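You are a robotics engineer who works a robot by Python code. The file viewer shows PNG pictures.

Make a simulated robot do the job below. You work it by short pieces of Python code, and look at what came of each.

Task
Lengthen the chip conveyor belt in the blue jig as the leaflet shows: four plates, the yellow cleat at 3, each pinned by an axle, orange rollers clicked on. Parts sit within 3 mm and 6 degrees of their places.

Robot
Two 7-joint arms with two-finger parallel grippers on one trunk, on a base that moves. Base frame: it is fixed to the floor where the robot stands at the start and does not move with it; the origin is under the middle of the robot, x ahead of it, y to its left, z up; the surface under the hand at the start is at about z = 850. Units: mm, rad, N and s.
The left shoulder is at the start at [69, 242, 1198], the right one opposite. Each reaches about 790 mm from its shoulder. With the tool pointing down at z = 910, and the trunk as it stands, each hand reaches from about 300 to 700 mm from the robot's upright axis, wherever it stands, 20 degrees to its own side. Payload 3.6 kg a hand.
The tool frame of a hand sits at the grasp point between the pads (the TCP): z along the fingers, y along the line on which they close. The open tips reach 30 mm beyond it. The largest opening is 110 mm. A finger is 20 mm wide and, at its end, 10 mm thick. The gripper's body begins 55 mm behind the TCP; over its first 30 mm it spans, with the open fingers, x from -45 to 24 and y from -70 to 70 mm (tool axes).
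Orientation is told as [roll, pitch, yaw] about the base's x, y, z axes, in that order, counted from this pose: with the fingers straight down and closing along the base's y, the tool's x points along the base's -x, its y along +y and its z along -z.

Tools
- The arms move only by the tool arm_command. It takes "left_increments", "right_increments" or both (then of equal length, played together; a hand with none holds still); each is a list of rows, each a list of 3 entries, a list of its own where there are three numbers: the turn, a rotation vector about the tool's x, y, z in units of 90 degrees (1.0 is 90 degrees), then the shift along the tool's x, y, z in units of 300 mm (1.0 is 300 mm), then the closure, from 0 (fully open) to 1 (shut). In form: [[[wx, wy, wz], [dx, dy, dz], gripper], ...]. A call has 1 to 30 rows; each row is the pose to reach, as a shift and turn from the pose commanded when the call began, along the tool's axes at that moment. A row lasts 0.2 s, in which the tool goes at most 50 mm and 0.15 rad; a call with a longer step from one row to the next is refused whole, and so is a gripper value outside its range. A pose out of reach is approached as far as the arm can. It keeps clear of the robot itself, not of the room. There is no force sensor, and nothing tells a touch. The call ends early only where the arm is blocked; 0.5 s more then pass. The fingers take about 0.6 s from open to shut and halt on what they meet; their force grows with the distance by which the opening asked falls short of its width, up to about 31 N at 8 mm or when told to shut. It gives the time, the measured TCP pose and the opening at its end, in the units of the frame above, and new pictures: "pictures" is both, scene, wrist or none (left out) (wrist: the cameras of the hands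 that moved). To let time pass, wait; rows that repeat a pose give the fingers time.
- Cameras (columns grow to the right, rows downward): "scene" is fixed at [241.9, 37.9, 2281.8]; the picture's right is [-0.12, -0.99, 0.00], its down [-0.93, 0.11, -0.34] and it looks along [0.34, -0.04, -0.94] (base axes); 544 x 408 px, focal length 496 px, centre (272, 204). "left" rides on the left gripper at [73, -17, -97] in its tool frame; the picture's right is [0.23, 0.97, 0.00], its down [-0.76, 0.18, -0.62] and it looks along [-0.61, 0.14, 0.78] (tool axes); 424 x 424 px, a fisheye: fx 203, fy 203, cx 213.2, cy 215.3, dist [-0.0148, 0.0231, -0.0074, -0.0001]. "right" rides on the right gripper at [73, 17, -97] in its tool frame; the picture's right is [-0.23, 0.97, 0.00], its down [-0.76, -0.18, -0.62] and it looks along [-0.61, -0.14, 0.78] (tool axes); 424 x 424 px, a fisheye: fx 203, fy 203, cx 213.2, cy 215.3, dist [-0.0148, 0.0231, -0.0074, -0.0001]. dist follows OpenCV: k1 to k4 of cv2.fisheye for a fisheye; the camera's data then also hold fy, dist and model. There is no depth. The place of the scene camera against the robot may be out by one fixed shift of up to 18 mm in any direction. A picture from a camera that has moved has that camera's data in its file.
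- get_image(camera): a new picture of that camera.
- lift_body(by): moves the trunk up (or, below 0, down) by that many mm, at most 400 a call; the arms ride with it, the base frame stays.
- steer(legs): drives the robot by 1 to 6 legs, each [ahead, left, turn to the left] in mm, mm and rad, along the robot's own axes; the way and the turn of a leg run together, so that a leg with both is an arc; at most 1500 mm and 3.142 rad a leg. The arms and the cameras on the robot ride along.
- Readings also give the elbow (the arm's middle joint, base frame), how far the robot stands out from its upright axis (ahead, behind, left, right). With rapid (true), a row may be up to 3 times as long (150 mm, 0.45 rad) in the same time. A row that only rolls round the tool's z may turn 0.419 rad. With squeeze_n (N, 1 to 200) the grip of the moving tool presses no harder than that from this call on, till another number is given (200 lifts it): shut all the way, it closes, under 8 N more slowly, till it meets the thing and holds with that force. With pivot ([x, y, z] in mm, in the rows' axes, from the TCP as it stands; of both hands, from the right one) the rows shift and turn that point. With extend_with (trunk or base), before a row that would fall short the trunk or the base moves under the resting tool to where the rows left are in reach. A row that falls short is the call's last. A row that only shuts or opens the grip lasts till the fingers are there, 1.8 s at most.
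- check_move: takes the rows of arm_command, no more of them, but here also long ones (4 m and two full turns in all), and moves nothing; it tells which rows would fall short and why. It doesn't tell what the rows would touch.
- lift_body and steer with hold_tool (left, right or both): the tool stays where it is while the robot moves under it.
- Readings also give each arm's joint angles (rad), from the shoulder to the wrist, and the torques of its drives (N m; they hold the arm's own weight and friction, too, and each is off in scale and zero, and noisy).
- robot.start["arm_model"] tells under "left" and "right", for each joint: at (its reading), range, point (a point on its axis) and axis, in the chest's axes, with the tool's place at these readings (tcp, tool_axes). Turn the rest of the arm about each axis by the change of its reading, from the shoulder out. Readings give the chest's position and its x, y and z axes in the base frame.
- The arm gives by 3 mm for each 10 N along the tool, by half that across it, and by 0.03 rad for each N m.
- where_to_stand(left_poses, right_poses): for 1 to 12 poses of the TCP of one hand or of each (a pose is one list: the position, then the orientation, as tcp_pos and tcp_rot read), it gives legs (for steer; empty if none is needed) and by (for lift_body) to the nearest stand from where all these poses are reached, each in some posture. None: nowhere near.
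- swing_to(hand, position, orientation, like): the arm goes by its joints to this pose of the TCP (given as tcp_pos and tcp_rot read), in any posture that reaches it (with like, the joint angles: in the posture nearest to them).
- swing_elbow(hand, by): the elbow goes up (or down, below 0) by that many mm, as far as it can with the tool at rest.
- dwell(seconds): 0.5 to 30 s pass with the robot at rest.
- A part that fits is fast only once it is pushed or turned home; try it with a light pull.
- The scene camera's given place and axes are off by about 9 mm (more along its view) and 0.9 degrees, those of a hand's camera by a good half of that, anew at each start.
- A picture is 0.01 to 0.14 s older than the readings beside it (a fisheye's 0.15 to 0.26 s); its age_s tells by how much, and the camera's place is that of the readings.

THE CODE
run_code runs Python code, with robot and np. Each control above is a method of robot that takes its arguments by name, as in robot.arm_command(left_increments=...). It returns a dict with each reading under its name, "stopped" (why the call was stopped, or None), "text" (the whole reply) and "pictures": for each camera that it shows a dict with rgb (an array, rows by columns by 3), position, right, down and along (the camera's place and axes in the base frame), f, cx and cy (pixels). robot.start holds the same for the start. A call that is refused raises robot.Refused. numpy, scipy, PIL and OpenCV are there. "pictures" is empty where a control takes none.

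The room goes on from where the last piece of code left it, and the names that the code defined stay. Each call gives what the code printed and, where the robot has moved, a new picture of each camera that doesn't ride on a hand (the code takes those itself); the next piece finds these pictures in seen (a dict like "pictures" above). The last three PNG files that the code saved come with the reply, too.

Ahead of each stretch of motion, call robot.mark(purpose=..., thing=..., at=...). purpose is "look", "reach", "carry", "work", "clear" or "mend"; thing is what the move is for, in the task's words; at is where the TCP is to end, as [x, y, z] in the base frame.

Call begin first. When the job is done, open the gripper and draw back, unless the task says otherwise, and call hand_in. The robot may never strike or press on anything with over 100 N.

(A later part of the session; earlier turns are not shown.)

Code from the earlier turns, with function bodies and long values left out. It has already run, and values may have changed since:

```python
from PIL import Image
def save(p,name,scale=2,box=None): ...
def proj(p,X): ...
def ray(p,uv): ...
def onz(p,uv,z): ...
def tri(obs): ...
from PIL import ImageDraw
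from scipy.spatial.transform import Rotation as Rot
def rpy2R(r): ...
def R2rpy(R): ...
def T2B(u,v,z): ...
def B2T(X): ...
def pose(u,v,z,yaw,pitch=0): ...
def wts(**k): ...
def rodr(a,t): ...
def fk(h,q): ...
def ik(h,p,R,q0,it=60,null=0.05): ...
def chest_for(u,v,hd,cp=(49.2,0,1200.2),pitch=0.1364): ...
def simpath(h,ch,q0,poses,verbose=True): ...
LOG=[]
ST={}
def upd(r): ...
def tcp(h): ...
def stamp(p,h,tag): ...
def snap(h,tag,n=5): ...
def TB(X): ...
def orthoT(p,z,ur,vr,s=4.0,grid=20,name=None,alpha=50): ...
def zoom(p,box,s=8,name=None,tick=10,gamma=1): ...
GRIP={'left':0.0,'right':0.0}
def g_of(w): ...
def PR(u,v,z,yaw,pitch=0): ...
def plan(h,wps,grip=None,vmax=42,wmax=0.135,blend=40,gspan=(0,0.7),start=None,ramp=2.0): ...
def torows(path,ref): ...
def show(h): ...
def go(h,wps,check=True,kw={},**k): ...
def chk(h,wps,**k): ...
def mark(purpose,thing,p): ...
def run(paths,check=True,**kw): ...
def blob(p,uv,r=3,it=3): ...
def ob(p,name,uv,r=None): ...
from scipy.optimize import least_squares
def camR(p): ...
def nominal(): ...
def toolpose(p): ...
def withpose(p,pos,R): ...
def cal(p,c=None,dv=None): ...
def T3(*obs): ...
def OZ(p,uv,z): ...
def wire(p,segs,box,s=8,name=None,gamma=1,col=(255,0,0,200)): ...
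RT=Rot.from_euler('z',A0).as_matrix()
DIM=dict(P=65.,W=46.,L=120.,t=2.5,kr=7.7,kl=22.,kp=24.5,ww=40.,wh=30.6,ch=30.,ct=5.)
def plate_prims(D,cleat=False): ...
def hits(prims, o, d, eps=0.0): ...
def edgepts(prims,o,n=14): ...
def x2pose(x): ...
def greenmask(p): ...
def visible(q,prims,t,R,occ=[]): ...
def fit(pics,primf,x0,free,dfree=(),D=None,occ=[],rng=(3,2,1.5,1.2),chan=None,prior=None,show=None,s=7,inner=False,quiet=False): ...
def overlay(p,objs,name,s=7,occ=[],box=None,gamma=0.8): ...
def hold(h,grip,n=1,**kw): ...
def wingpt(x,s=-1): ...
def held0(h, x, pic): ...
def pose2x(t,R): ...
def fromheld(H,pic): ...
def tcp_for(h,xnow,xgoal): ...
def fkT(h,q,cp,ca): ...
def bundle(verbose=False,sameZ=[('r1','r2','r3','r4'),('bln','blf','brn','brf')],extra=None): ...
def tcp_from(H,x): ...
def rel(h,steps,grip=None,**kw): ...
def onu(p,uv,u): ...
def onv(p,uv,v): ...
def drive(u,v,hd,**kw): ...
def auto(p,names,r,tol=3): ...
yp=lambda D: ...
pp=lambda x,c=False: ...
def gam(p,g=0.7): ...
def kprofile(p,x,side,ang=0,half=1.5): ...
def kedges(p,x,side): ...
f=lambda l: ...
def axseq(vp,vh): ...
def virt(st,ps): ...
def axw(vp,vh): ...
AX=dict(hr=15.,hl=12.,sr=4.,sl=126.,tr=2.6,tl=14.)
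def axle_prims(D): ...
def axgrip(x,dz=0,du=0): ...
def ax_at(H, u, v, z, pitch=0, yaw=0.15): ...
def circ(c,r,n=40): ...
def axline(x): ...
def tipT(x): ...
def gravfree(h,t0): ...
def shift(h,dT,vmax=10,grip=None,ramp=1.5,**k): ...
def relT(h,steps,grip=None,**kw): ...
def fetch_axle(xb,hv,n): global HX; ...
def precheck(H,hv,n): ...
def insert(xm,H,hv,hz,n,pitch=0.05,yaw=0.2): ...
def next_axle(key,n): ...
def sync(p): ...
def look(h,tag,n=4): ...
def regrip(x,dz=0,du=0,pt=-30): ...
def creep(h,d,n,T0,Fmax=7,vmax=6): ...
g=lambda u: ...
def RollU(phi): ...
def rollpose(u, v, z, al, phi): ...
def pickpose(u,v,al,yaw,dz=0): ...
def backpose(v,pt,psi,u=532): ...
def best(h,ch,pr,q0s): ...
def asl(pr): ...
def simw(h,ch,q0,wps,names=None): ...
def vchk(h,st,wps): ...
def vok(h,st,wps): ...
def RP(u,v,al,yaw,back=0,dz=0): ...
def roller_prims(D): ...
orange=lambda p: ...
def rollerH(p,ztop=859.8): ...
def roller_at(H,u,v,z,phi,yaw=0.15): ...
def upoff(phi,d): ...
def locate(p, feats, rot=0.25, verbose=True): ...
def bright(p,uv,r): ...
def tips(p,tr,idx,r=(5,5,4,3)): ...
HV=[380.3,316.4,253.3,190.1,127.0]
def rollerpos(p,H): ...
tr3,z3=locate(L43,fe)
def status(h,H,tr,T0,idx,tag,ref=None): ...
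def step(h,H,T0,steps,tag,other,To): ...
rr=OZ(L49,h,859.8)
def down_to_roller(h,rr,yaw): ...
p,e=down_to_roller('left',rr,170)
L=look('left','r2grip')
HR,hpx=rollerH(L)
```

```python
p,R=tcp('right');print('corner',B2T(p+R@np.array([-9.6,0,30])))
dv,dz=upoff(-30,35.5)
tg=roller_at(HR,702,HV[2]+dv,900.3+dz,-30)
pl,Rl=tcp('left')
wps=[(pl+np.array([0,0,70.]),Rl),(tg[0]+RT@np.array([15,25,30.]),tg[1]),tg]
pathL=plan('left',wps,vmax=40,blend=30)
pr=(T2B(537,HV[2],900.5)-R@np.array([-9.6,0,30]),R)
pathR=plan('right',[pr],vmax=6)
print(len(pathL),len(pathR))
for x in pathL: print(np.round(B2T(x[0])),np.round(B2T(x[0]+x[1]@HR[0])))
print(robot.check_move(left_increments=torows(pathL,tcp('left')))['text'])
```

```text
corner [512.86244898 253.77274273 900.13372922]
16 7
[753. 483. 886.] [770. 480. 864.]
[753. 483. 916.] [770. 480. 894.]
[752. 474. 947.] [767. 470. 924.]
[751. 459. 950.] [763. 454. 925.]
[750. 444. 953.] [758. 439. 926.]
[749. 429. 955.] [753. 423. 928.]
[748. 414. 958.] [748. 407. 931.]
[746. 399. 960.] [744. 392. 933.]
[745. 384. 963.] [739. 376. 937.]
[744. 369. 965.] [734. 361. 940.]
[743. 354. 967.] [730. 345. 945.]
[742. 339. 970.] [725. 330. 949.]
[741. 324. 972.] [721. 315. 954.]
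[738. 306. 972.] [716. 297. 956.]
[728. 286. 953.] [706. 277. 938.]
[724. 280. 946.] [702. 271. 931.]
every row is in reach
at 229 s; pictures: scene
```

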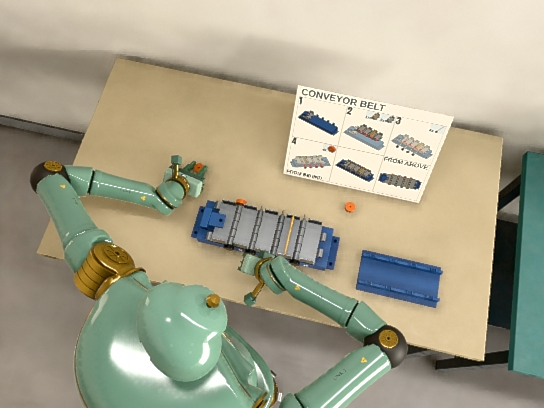

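```python
mark('carry','orange roller 2',tg[0])
TR0=np.array(ST['right_joint torques'])
pathR=[(p,R,GRIP['right'])]*(len(pathL)-len(pathR))+pathR
run({'left':pathL,'right':pathR})
L=look('left','r2pre')
print('right F',gravfree('right',TR0),'corner',B2T(tcp('right')[0]+tcp('right')[1]@np.array([-9.6,0,30])))
zoom(L,(110,110,320,260),5,'a.png')
save(L,'b.png') if False else Image.fromarray(L['rgb']).resize((848,848)).save('b.png')
for i in range(1,5): print(i,proj(cal(L),TB(tr3([681,HV[i],900.1]))))
```

```text
t 232.9 rows 16 chest [310.9, 227.2, 1199.1]
left T [724.7 279.8 945.1] rpy [ 36.27 -31.91 158.9 ] w 28.3 q [1.26, 0.705, -1.162, 1.161, 2.679, -1.963, -1.775] tq [14.78, 3.1, 6.18, 1.86, 0.81, 0.3, -0.11]
right T [514.9 242.4 923.7] rpy [ 28.19 -10.66  -5.54] w 0.0 q [1.571, 0.272, -1.791, 1.953, -2.098, 1.005, -2.142] tq [23.74, 1.78, 12.36, -5.29, -2.32, -2.39, 0.0]
right F [18.7  0.8  2.4] corner [530.51284734 255.11021673 899.48969806]
1 [145.96512332 195.50549193]
2 [213.55763012 173.79699238]
3 [269.51163198 158.43152758]
4 [310.08620248 148.73172928]
at 233 s; pictures: scene, a.png, b.png
```

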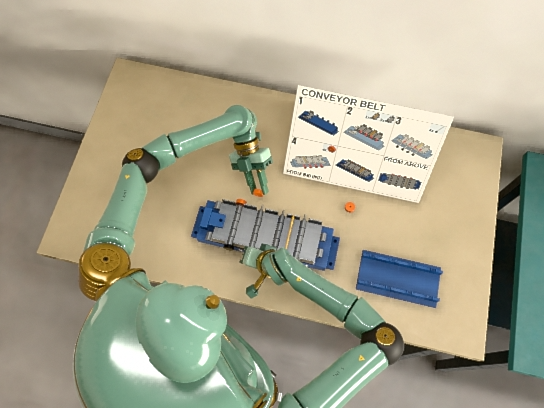

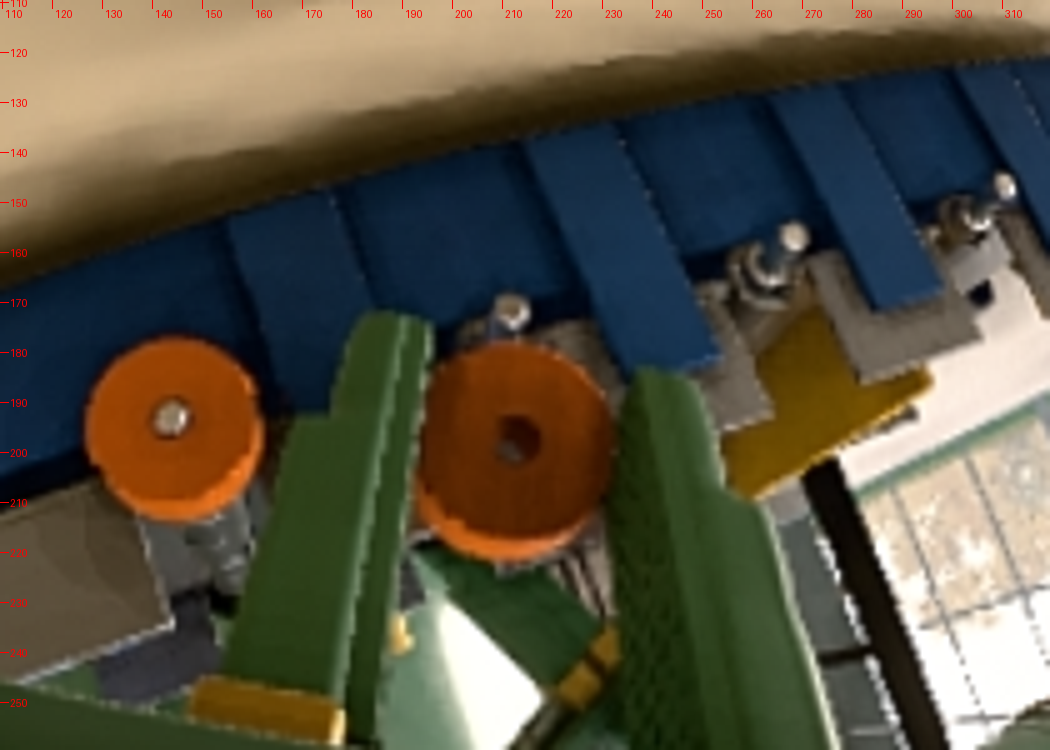

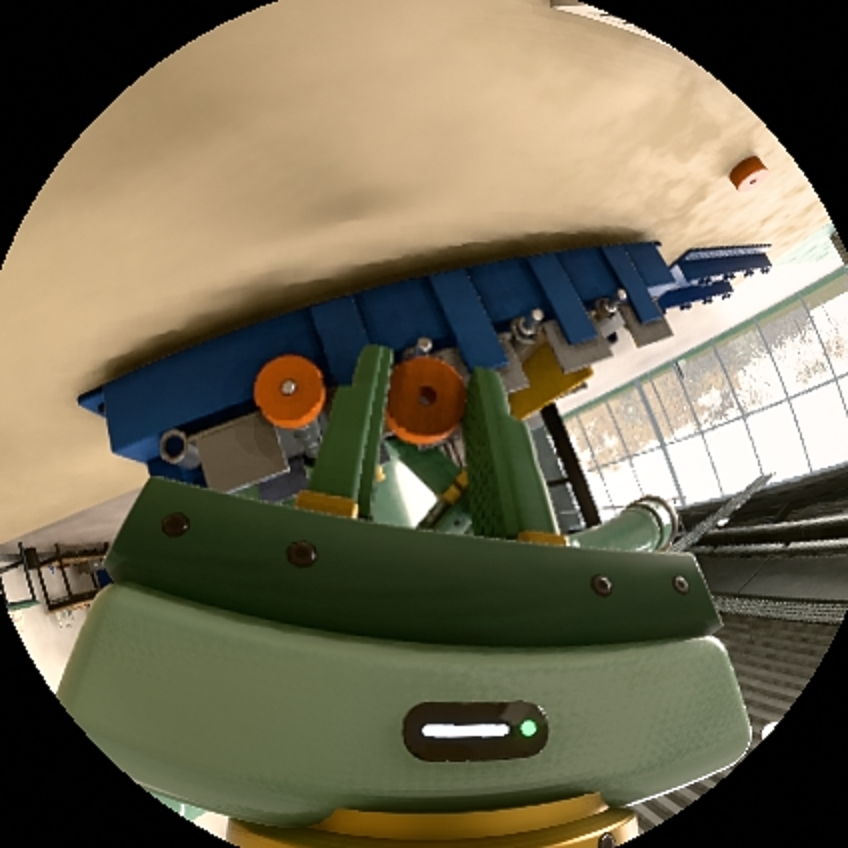

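```python
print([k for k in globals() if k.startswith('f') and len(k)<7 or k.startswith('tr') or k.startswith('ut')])
for k in ['feats','f3','fe','F3','ft']:
    if k in globals(): print(k,globals()[k])
tp_=[([681,HV[1],900.1],bright(L,(143.8,193),4)),([681,HV[2],900.1],bright(L,(211.8,171.8),4)),([681,HV[3],900.1],bright(L,(268.4,156.5),4)),([681,HV[4],900.1],bright(L,(310.3,146.4),3))]
print(tp_)
trn,z=locate(L,tp_)
print(trn([681,HV[2],900.1]))
for ut in (675,677.5,680): print(ut,onu(L,tp_[1][1],ut),onu(L,tp_[0][1],ut))
print('roller',rollerpos(L,HR), 'hole px now',blob(L,(213,197.7),8))
zoom(L,(190,150,240,230),12,'a.png',gamma=0.7)
```

```text
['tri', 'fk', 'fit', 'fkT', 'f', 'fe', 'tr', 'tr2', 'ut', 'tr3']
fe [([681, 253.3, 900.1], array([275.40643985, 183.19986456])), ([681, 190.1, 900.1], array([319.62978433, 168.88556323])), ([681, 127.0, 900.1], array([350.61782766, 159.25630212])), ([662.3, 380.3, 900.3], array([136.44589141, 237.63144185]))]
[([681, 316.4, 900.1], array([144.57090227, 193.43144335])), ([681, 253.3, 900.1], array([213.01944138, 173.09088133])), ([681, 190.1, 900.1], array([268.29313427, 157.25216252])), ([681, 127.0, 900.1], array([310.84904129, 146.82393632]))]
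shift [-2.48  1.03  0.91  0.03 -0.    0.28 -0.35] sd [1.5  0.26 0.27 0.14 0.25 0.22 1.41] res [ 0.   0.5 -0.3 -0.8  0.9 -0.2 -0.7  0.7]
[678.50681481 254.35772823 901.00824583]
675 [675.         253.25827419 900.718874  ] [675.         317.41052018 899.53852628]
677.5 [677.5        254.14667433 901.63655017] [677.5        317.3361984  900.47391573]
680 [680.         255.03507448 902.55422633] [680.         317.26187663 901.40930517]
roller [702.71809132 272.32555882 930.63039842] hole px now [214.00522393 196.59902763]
at 233 s; pictures: a.png
```

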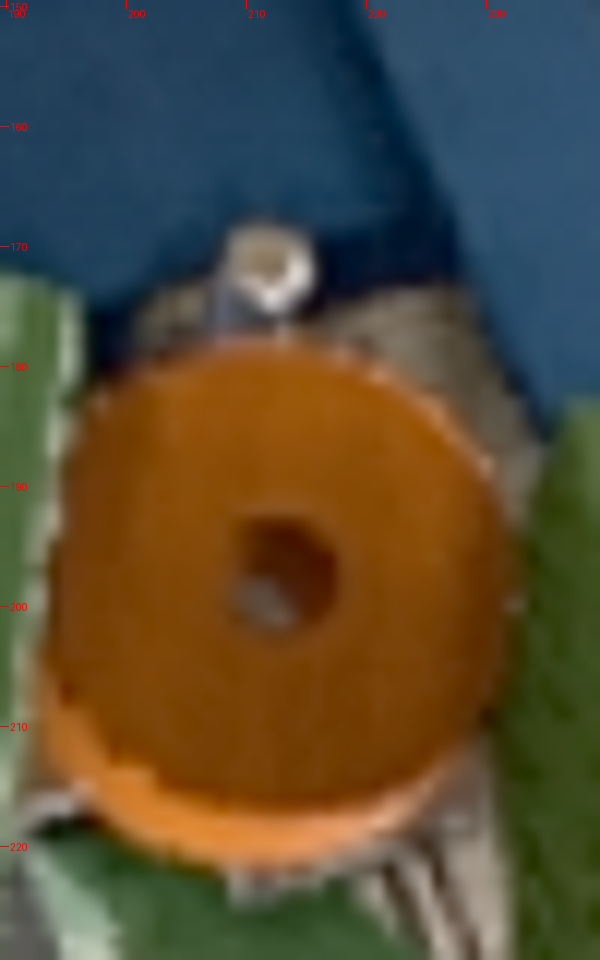

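```python
ims=[zoom(L,(int(x)-12,int(y)-12,int(x)+12,int(y)+12),16,tick=5,gamma=0.7) for x,y in [(87,222),(144,193),(212,172),(268,157),(310,147)]]
W=Image.new('RGB',(384*3,384*2))
for i,im in enumerate(ims): W.paste(im,(384*(i%3),384*(i//3)))
W.save('a.png')
print(blob(L,(86.5,222),5))
```

```text
[ 85.95484534 224.46651582]
at 233 s; pictures: a.png
```

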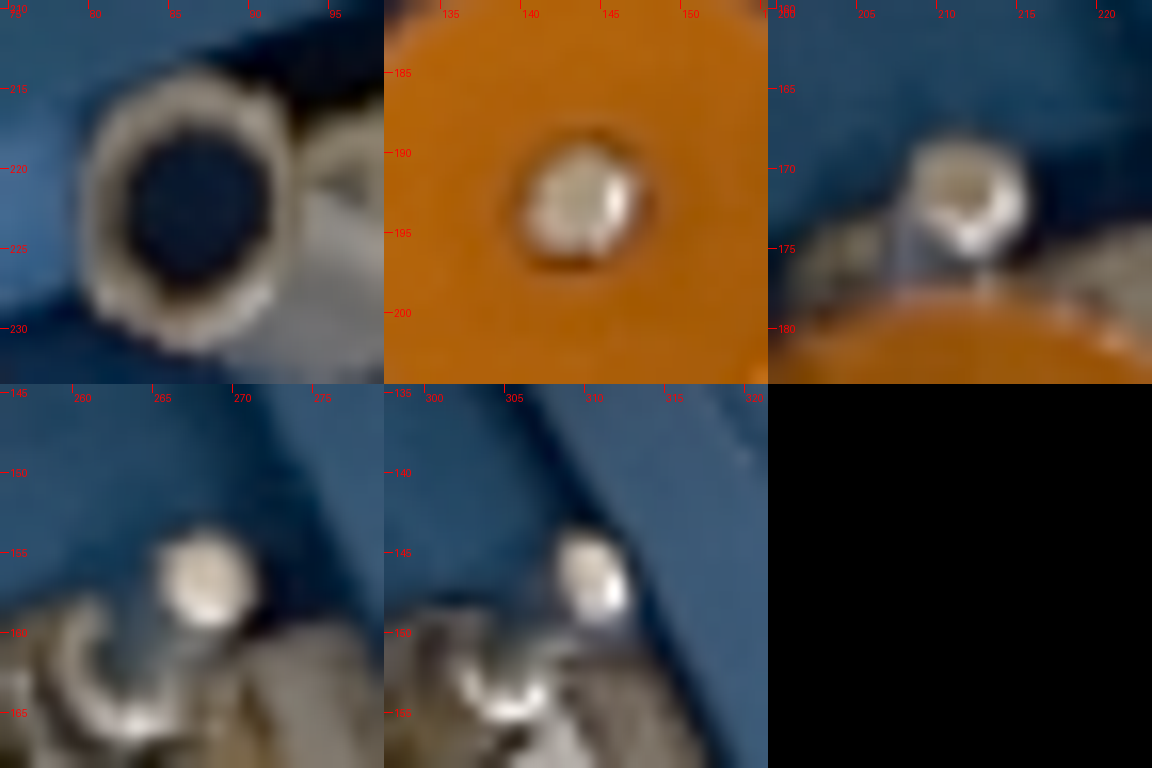

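```python
fe=[([681,HV[1],900.1],np.array([143.7,193.0])),([681,HV[2],900.1],np.array([211.8,171.5])),([681,HV[3],900.1],np.array([268.4,156.6])),([681,HV[4],900.1],np.array([310.4,146.2])),([662.3,380.3,900.3],np.array([86.6,222.6]))]
tr4,z=locate(L,fe)
X=tr4([681+z[6],HV[2],900.1]);print(X)
for ut in (675,X[0],680): print(ut,onu(L,fe[1][1],ut))
print('roller',rollerpos(L,HR))
q=cal(L);print('axis',RT.T@q['tR']@HR[1], 'cmd axis', RT.T@tcp('left')[1]@HR[1])
print(proj(q,q['tp']+q['tR']@(HR[0]+5.8*HR[1])),hpx)
```

```text
shift [-3.27  1.54  0.16  0.05  0.02  0.35  1.06] sd [0.81 0.21 0.2  0.11 0.25 0.19 0.93] res [-0.   0.2  0.2 -0.1  0.4 -0.4 -0.5  0.5 -0.2 -0.1]
[678.7664024  254.88317365 900.26230598]
675 [675.         253.74212488 898.87844264]
678.7664024013186 [678.7664024  255.06961462 900.3025875 ]
680 [680.         255.50440304 900.76903306]
roller [702.71809132 272.32555882 930.63039842]
axis [0.99999778 0.00210498 0.00006503] cmd axis [0.99999778 0.00210498 0.00006503]
[212.96412545 197.68800361] [212.96412545 197.68800361]
at 233 s; pictures: none, as the robot has not moved
```

```python
tip=np.array([678.8,255.0,900.3]);rp=rollerpos(L,HR)
d=tip+[9.8,0,0]-rp;pl,Rl=tcp('left')
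mark('carry','orange roller 2',pl+RT@d)
go('left',[(pl+RT@(d+[5,0,0]),Rl),(pl+RT@d,Rl)],vmax=14,blend=4)
L=look('left','r2al')
print('roller',rollerpos(L,HR))
for i in range(0,5): print(i,proj(cal(L),TB(tr4([682 if i else 662.3,HV[i],900.1]))))
zoom(L,(110,130,330,270),5,'a.png',gamma=.8)
TL0=np.array(ST['left_joint torques'])
```

```text
t 234.9 rows 5 chest [310.9, 227.2, 1199.1]
left T [710.5 261.9 916.7] rpy [ 36.15 -31.91 158.9 ] w 28.3 q [1.199, 0.658, -1.15, 1.157, 2.592, -1.885, -1.817] tq [14.7, 3.34, 5.77, 2.29, 0.76, 0.46, 0.02]
roller [687.91192935 254.18174726 901.48107661]
0 [ 71.18527135 256.95676986]
1 [129.6910756  230.01126048]
2 [207.90259111 202.424396  ]
3 [273.68115977 180.53745316]
4 [319.18410796 166.09402346]
at 235 s; pictures: scene, a.png
```

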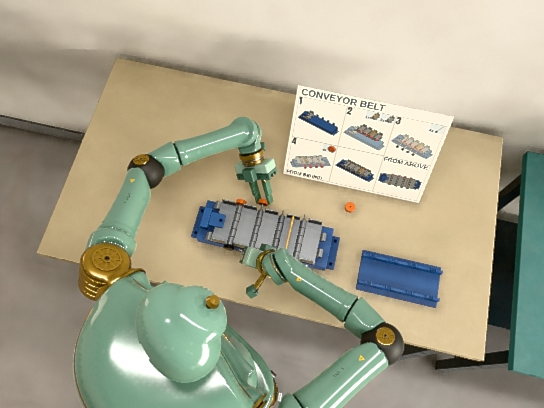

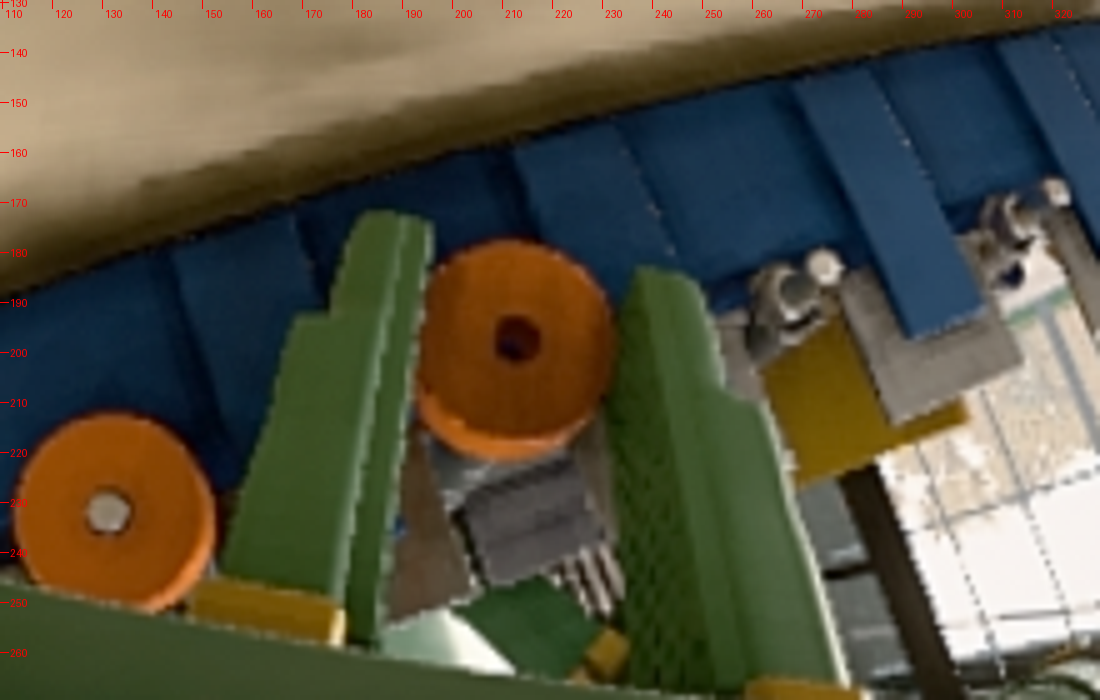

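```python
def crops(L,pts,name='a.png',gamma=.7):
    ims=[zoom(L,(int(x)-12,int(y)-12,int(x)+12,int(y)+12),16,tick=5,gamma=gamma) for x,y in pts]
    W=Image.new('RGB',(384*3,384*((len(ims)+2)//3)))
    for i,im in enumerate(ims):
        x,y=pts[i];d=ImageDraw.Draw(im);cx=(x-(int(x)-12)+.5)*16;cy=(y-(int(y)-12)+.5)*16
        d.line([(cx-8,cy),(cx+8,cy)],fill=(0,255,0));d.line([(cx,cy-8),(cx,cy+8)],fill=(0,255,0))
        W.paste(im,(384*(i%3),384*(i//3)))
    W.save(name)
crops(L,[(130.7,231.5),(273.8,182.3),(320,167.5)])
```

```text
at 235 s; pictures: a.png
```

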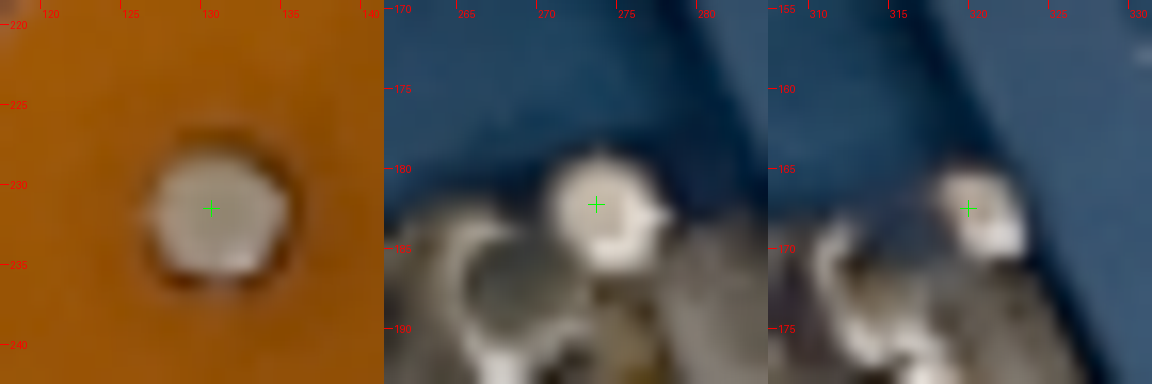

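```python
def transfer(pA,pxA,us,pB,pxB,tipA):
    # points seen in picture A (on planes u=us), refound in B: gives the shift of the scene as B sees it
    X=np.array([onu(pA,a,u) for a,u in zip(pxA,us)]);q=cal(pB);c0=np.array(tipA)
    def tr(z,Y): return (Y-c0)@Rot.from_rotvec(np.radians(z[3:])).as_matrix().T+c0+z[:3]
    s=least_squares(lambda z:np.r_[((proj(q,TB(tr(z,X)))-np.array(pxB))/0.3).ravel(),z[3:]/0.15,z[:3]/2],np.zeros(6))
    sd=np.sqrt(np.diag(np.linalg.inv(s.jac.T@s.jac)));print('shift',np.round(s.x,2),'sd',np.round(sd,2),'res',np.round(s.fun[:2*len(X)]*.3,1))
    return c0+s.x[:3]
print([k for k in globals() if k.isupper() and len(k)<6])
```

```text
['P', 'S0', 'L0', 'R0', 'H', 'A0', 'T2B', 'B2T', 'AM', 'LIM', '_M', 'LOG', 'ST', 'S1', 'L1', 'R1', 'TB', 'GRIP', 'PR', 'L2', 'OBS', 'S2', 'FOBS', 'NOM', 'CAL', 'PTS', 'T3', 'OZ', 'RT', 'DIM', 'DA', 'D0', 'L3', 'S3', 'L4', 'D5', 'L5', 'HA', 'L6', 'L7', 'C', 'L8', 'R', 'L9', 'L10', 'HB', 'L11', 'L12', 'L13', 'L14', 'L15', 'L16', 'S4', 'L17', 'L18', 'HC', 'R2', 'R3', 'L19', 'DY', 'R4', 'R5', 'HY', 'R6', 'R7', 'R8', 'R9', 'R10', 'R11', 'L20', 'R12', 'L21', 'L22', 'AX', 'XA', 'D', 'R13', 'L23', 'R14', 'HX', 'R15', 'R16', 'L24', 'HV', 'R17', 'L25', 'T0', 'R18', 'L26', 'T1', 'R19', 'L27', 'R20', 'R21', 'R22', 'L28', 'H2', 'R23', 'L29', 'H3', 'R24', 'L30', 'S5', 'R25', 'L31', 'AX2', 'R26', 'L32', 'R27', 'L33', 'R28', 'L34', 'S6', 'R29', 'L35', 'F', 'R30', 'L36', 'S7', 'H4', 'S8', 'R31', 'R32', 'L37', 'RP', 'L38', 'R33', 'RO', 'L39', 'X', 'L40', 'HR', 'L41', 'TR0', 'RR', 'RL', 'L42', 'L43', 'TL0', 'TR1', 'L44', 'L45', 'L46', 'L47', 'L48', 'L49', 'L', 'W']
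at 235 s; pictures: none, as the robot has not moved
```

```python
def pic(tag): return [p for p in LOG if p['tag']==tag][-1]
LA=pic('r2pre')
tA=onu(LA,(211.8,171.5),678.8)
t2=transfer(LA,[(143.7,193.0),(268.4,156.6),(310.4,146.2)],[678.4,679.2,679.5],L,[(131.0,231.7),(274.1,182.6),(320.5,167.6)],tA)
print(tA,t2,rollerpos(L,HR),t2-rollerpos(L,HR))
```

```text
shift [-0.58 -0.43  1.64 -0.09  0.   -0.03] sd [0.39 0.2  0.17 0.09 0.15 0.14] res [-0.  -0.   0.1  0.4 -0.1 -0.4]
[678.8        255.08145628 900.31529136] [678.22160897 254.65483575 901.95403421] [687.91192935 254.18174726 901.48107661] [-9.69032038  0.47308849  0.47295761]
at 235 s; pictures: none, as the robot has not moved
```

```python
pl,Rl=tcp('left')
mark('work','orange roller 2',pl+RT@np.array([-26,0.5,0.5]))
L=step('left',HR,TL0,[[-2,0.5,0.5],[-5,0.5,0.5],[-9,0.5,0.5]],'r2in1','right',TR0)
zoom(L,(160,160,270,240),8,'a.png',gamma=.7)
```

```text
left T [702.2 262.2 916.3] rpy [ 36.15 -31.91 158.9 ] w 28.3 q [1.206, 0.684, -1.187, 1.215, 2.594, -1.838, -1.817] tq [15.37, 1.73, 6.03, 2.45, 0.95, 0.47, 0.04]
F [-0.6 -1.7 -0.7] roller [679.97 254.56 901.75] | other F [19.   0.6  2.4] [514.8 242.6 923.7]
at 237 s; pictures: scene, a.png
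```

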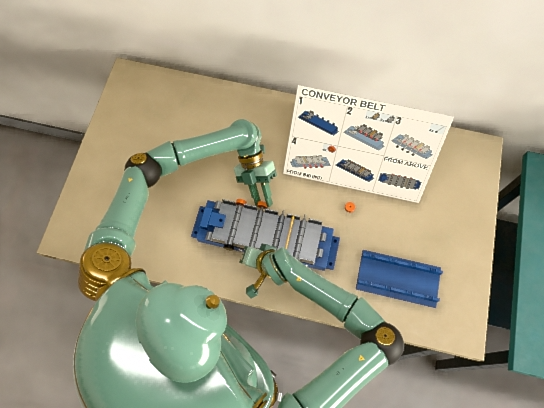

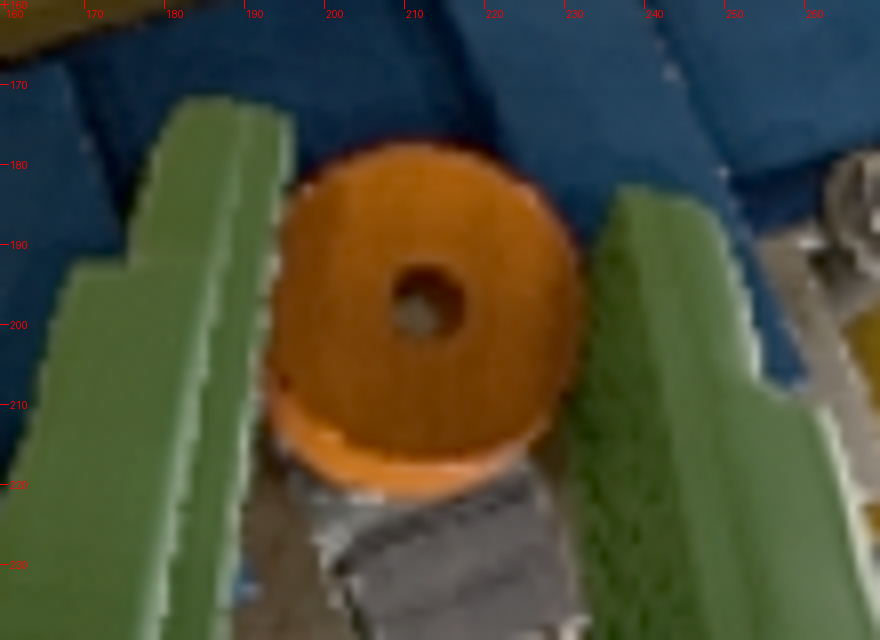

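```python
L=step('left',HR,TL0,[[-3,0,0],[-7,0,0],[-11,0,0],[-14,0,0],[-17,0,0]],'r2in2','right',TR0)
zoom(L,(160,160,270,240),8,'a.png',gamma=.7)
for p_ in LOG[-12:]:
    if p_['hand']=='left': print(p_['tag'],np.round(rollerpos(p_,HR),1))
```

```text
left T [694.2 263.5 918.4] rpy [ 36.04 -31.28 159.53] w 28.3 q [1.189, 0.719, -1.175, 1.299, 2.56, -1.791, -1.796] tq [9.15, -2.94, 2.47, 7.92, 3.21, -0.5, 0.0]
F [-23.1   1.2  -0.2] roller [671.25 255.57 903.43] | other F [26.   1.2  2.3] [513.2 240.5 922.5]
onR1 [680.3 317.2 900.9]
onR1b [673.6 317.5 901.1]
onR1c [672.2 317.2 901.1]
onR1d [671.8 317.5 902. ]
pullR1 [671.  317.8 900.6]
overR2 [758.1 480.8 892.2]
atR [769.3 480.  854.2]
r2grip [769.5 479.9 854. ]
r2pre [702.7 272.3 930.6]
r2al [687.9 254.2 901.5]
r2in1 [680.  254.6 901.8]
r2in2 [671.3 255.6 903.4]
at 239 s; pictures: scene, a.png
```

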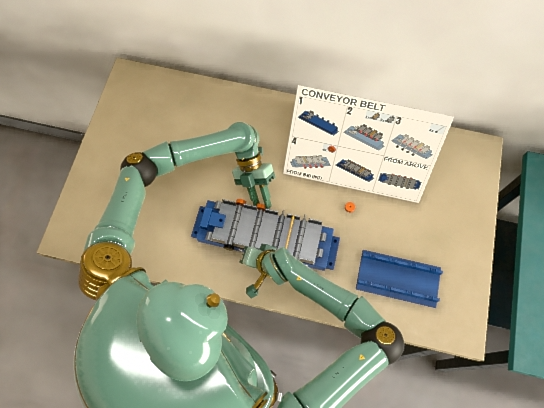

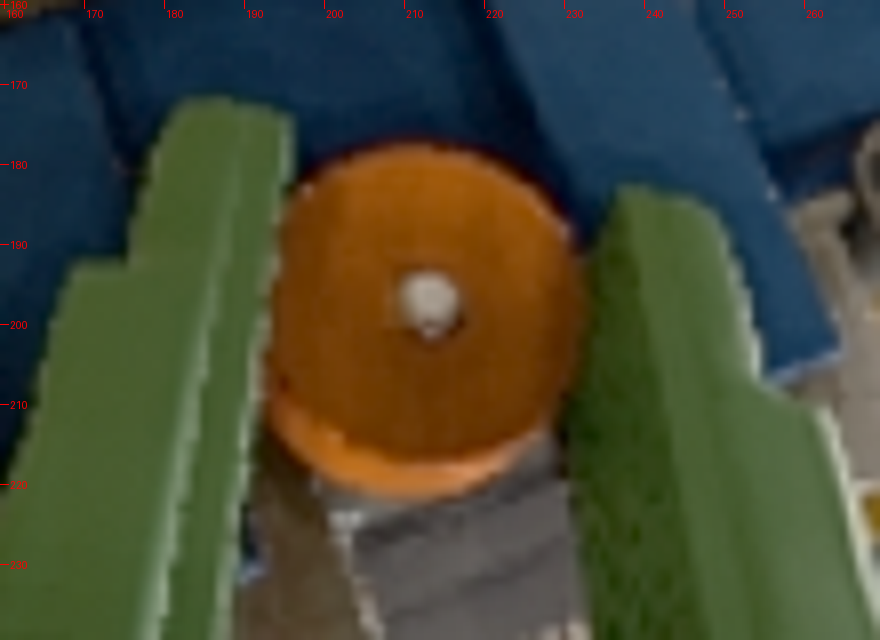

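```python
pl,Rl=tcp('left')
mark('work','orange roller 2',pl+RT@np.array([3,0,0]))
L=step('left',HR,TL0,[[4,0,0],[8,0,0],[12.5,0,0]],'r2pull','right',TR0)
zoom(L,(160,160,270,240),8,'a.png',gamma=.7)
```

```text
left T [694.8 262.4 916. ] rpy [ 36.27 -31.91 158.96] w 28.3 q [1.192, 0.696, -1.178, 1.251, 2.581, -1.82, -1.806] tq [15.11, 2.82, 6.31, 1.06, 0.23, 0.54, -0.07]
F [ 3.2 -1.3 -2.2] roller [672.2  254.76 901.61] | other F [17.5  0.6  1.8] [514.9 241.8 925. ]
at 240 s; pictures: scene, a.png
```

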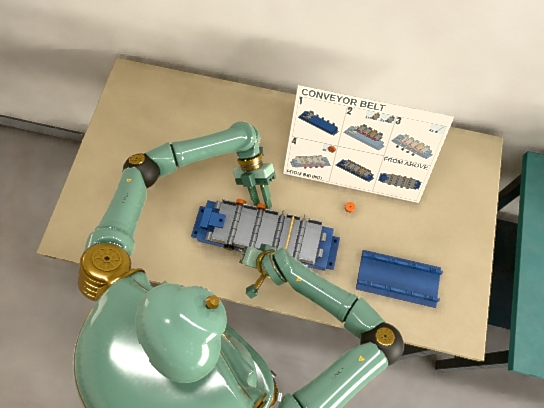

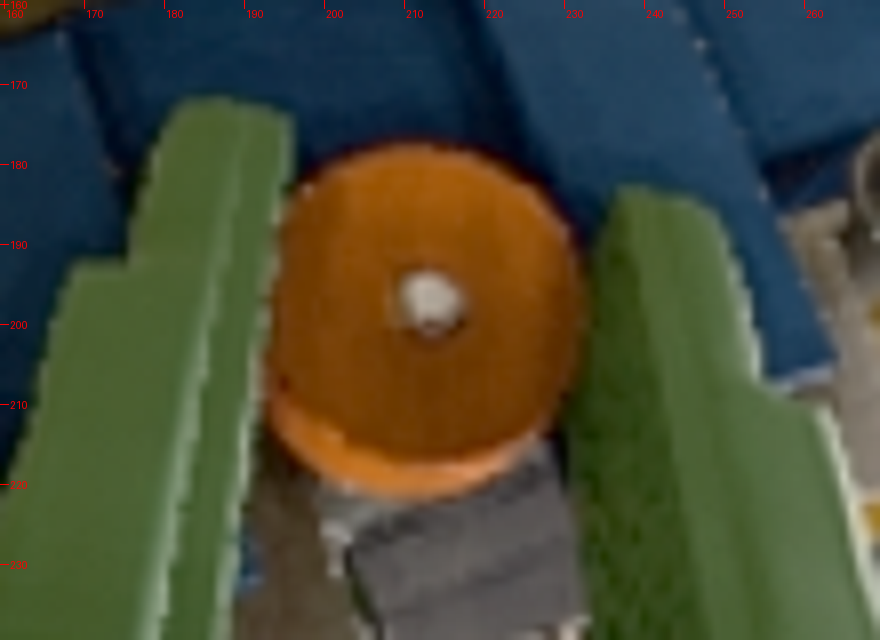

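```python
L=step('left',HR,TL0,[[2.5,0,0]],'r2pull2','right',TR0)
zoom(L,(160,160,270,240),8,'a.png',gamma=.7)
```

```text
left T [700.1 261.6 916.2] rpy [ 36.27 -31.97 158.84] w 28.3 q [1.197, 0.689, -1.178, 1.227, 2.59, -1.836, -1.812] tq [14.83, 2.58, 5.65, 1.79, 0.54, 0.4, 0.02]
F [ 0.1 -0.2 -0.7] roller [677.27 254.62 901.56] | other F [19.   0.5  2.5] [514.9 241.7 924.7]
at 241 s; pictures: scene, a.png
```

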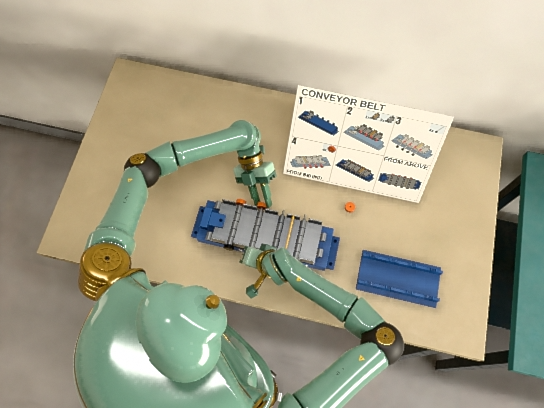

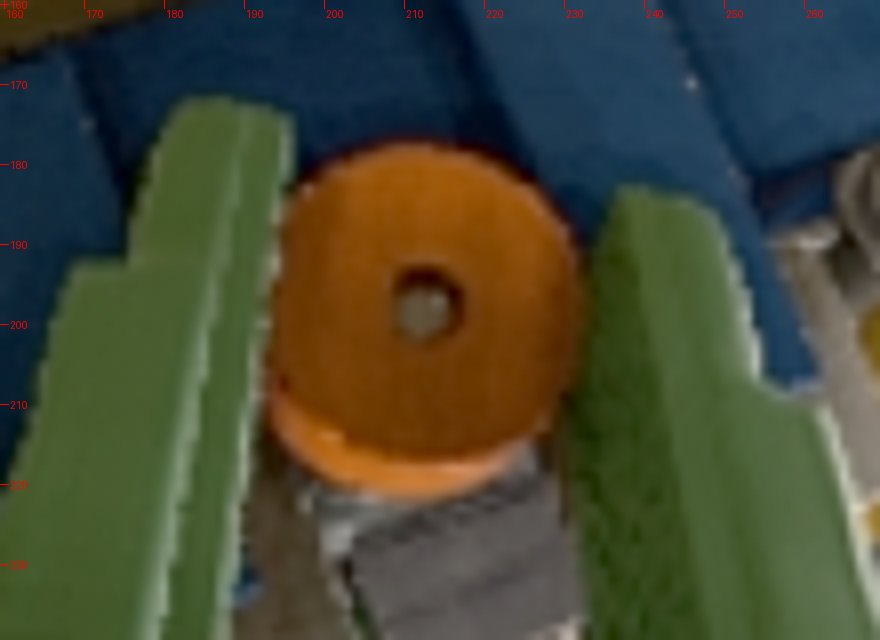

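```python
tags=['onR1','onR1b','onR1c','onR1d','pullR1','r2in1','r2in2','r2pull','r2pull2']
W=Image.new('RGB',(384*3,384*3))
for i,t in enumerate(tags):
    im=zoom(pic(t),(201,186,225,210),16,tick=5,gamma=.7);ImageDraw.Draw(im).text((150,360),t,fill=(255,255,255));W.paste(im,(384*(i%3),384*(i//3)))
W.save('a.png')
W=Image.new('RGB',(1200,1000))
for i,t in enumerate(['onR1d','pullR1','r2in2','r2pull']):
    im=zoom(pic(t),(150,155,270,255),5,gamma=.7);ImageDraw.Draw(im).text((150,480),t,fill=(255,255,255));W.paste(im,(600*(i%2),500*(i//2)))
W.save('b.png')
```

```text
at 241 s; pictures: a.png, b.png
```

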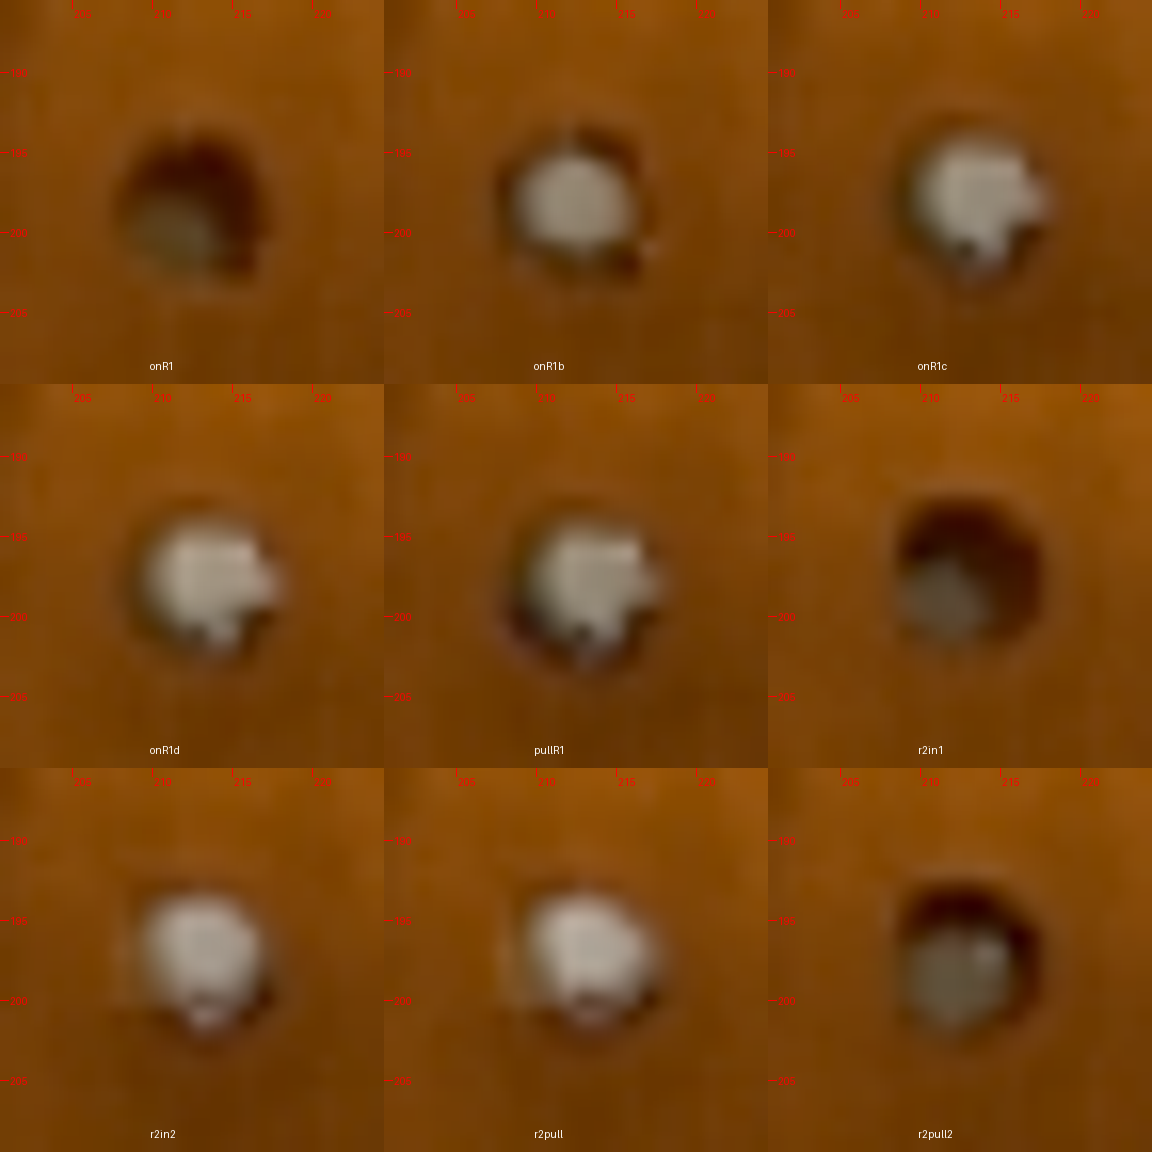

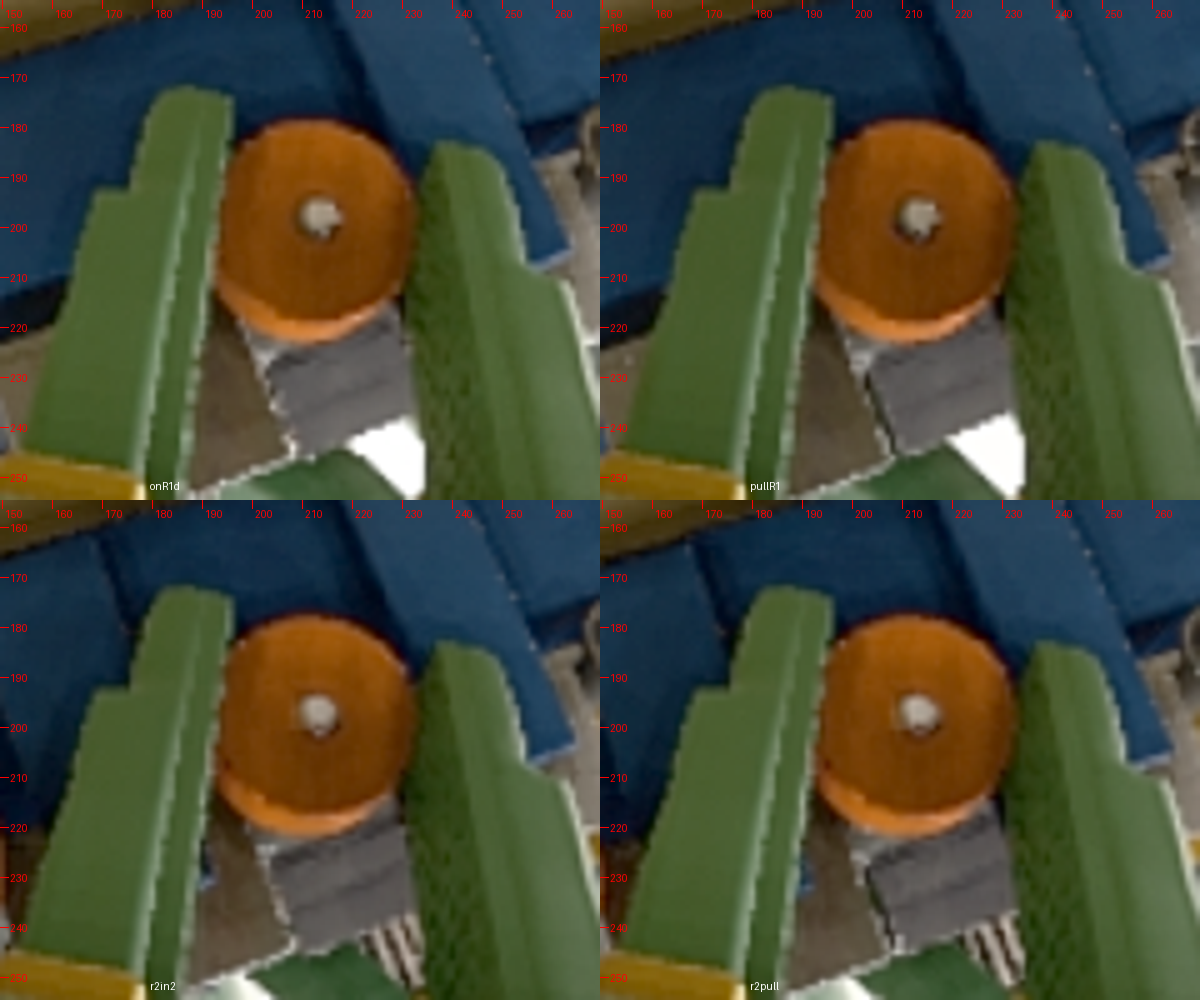

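```python
pl,Rl=tcp('left')
mark('mend','orange roller 2',pl+RT@np.array([-6,0,0]))
L=step('left',HR,TL0,[[4,0,0],[8,0,0],[8,0,0],[4,0,0],[0,0,0],[-4,0,0],[-8,0,0],[-11,0,0],[-14,0,0]],'r2in3','right',TR0)
zoom(L,(201,186,225,210),16,'a.png',tick=5,gamma=.7)
```

```text
left T [694.3 264.7 917.1] rpy [ 36.1  -31.34 159.41] w 28.3 q [1.183, 0.714, -1.166, 1.292, 2.56, -1.799, -1.792] tq [9.51, -2.82, 2.56, 7.49, 3.05, -0.42, 0.04]
F [-21.1   0.9  -0.1] roller [672.04 255.75 902.4 ] | other F [24.7  1.3  2. ] [514.4 241.5 921.6]
at 243 s; pictures: scene, a.png
```

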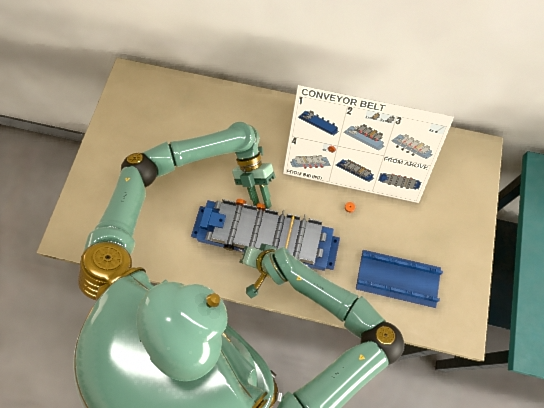

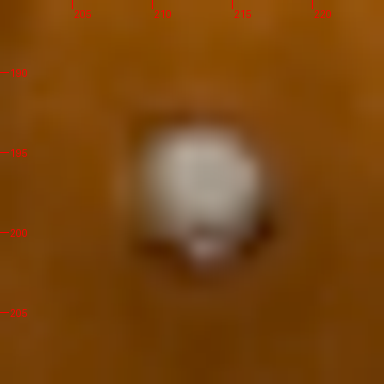

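```python
pl,Rl=tcp('left')
mark('work','orange roller 2',pl+RT@np.array([1,0,0]))
L=step('left',HR,TL0,[[4,0,0],[8,0,0],[11.5,0,0]],'r2pull3','right',TR0)
zoom(L,(201,186,225,210),16,'a.png',tick=5,gamma=.7)
```

```text
left T [694.7 261.2 915.1] rpy [ 36.38 -31.91 158.84] w 28.3 q [1.189, 0.695, -1.169, 1.248, 2.58, -1.829, -1.803] tq [15.0, 3.15, 5.93, 1.37, 0.11, 0.63, -0.11]
F [ 3.5 -1.8 -2.5] roller [672.47 254.04 901.45] | other F [17.6  0.5  1.7] [514.7 241.1 924.6]
at 245 s; pictures: scene, a.png
```

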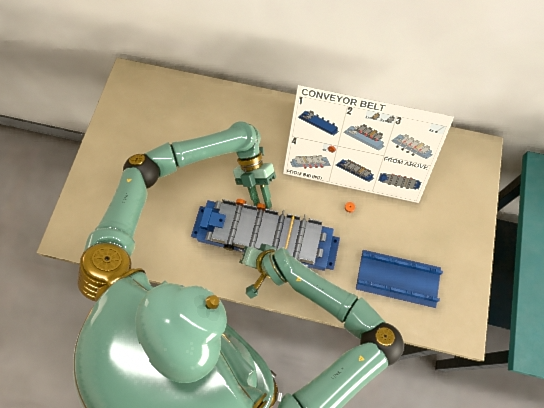

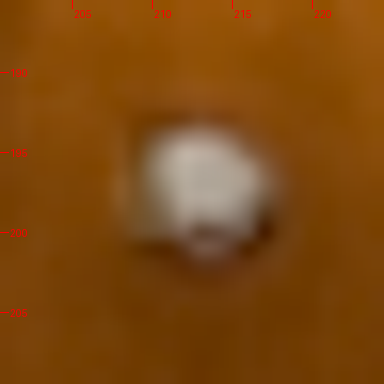

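```python
print(AX if not isinstance(AX,np.ndarray) else AX.shape, DIM)
print([(i,p_['hand'],p_['tag']) for i,p_ in enumerate(LOG)])
```

```text
{'hr': 14.1, 'hl': 10.0, 'sr': 4.8, 'sl': 122.0, 'tr': 2.8, 'tl': 17.0} {'P': 64.0, 'W': 45.5, 'L': 120.0, 't': 3.0, 'kr': 7.85, 'kl': 22.8, 'kp': 24.3, 'ww': 40.0, 'wh': 29.5, 'ch': 35.0, 'ct': 4.0}
[(0, 'left', 'start'), (1, 'right', 'start'), (2, 'scene', 'start'), (3, 'scene', 'st1'), (4, 'left', 'st1'), (5, 'right', 'st1'), (6, 'left', 'overA'), (7, 'scene', 's2'), (8, 'left', 'atA'), (9, 'scene', 's3'), (10, 'left', 'atA2'), (11, 'left', 'hover1'), (12, 'left', 'hover1b'), (13, 'left', 'hover1c'), (14, 'left', 'hover1c'), (15, 'left', 'set1'), (16, 'left', 'overB'), (17, 'left', 'atB'), (18, 'left', 'hover2'), (19, 'left', 'set2'), (20, 'left', 'hover2b'), (21, 'left', 'hover2c'), (22, 'left', 'side2'), (23, 'left', 'set2'), (24, 'scene', 's4'), (25, 'left', 'overC'), (26, 'left', 'atC'), (27, 'right', 'st1b'), (28, 'right', 'st2'), (29, 'left', 'st2'), (30, 'right', 'overY'), (31, 'right', 'atY'), (32, 'right', 'hover3'), (33, 'right', 'side3'), (34, 'right', 'set3'), (35, 'right', 'side3b'), (36, 'right', 'side3c'), (37, 'right', 'set3b'), (38, 'left', 'hover4'), (39, 'right', 'waitax'), (40, 'left', 'side4'), (41, 'left', 'set4'), (42, 'right', 'overX1'), (43, 'left', 'obs'), (44, 'right', 'atX1'), (45, 'right', 'gripX1'), (46, 'right', 'preX1'), (47, 'left', 'obsX1'), (48, 'right', 'inX1'), (49, 'left', 'obsX1b'), (50, 'right', 'inX1b'), (51, 'left', 'obsX1c'), (52, 'right', 'homeX1'), (53, 'left', 'obsX1d'), (54, 'right', 'homeX1b'), (55, 'right', 'pullX1'), (56, 'right', 'overX2'), (57, 'left', 'obsX1e'), (58, 'right', 'gripX2'), (59, 'right', 'preX2'), (60, 'left', 'obsX2'), (61, 'right', 'homeX2'), (62, 'left', 'obsX2d'),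 (63, 'right', 'overX3'), (64, 'right', 'gripX3'), (65, 'right', 'preX3'), (66, 'left', 'obsX3'), (67, 'right', 'mis'), (68, 'left', 'mis'), (69, 'scene', 'mis'), (70, 'right', 'mis2'), (71, 'scene', 'mis2'), (72, 'right', 'mis3'), (73, 'left', 'mis3'), (74, 'right', 'mis4'), (75, 'left', 'mis4'), (76, 'right', 'mis5'), (77, 'left', 'mis5'), (78, 'right', 'mis6'), (79, 'left', 'mis6'), (80, 'scene', 'mis6'), (81, 'right', 'inX3'), (82, 'left', 'inX3'), (83, 'right', 'homeX3'), (84, 'left', 'obsX3d'), (85, 'right', 'overX4'), (86, 'scene', 'ax3'), (87, 'right', 'gripX4'), (88, 'right', 'preX4'), (89, 'left', 'obsX4'), (90, 'scene', 'preX4'), (91, 'right', 'inX4'), (92, 'right', 'homeX4'), (93, 'left', 'obsX4d'), (94, 'left', 'overR1'), (95, 'right', 'back1'), (96, 'left', 'atR1'), (97, 'left', 'gripR1'), (98, 'left', 'preR1'), (99, 'left', 'preR1b'), (100, 'left', 'alR1'), (101, 'left', 'onR1'), (102, 'left', 'onR1b'), (103, 'left', 'onR1c'), (104, 'left', 'onR1d'), (105, 'left', 'pullR1'), (106, 'left', 'overR2'), (107, 'left', 'atR'), (108, 'left', 'r2grip'), (109, 'left', 'r2pre'), (110, 'left', 'r2al'), (111, 'left', 'r2in1'), (112, 'left', 'r2in2'), (113, 'left', 'r2pull'), (114, 'left', 'r2pull2'), (115, 'left', 'r2in3'), (116, 'left', 'r2pull3')]
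at 245 s; pictures: none, as the robot has not moved
```

```python
W=Image.new('RGB',(1272,848))
for i,t in enumerate([42,56,85,93,95,94]):
    W.paste(Image.fromarray(LOG[t]['rgb']),(424*(i%3),424*(i//3)))
W.save('a.png')
```

```text
at 245 s; pictures: a.png
```

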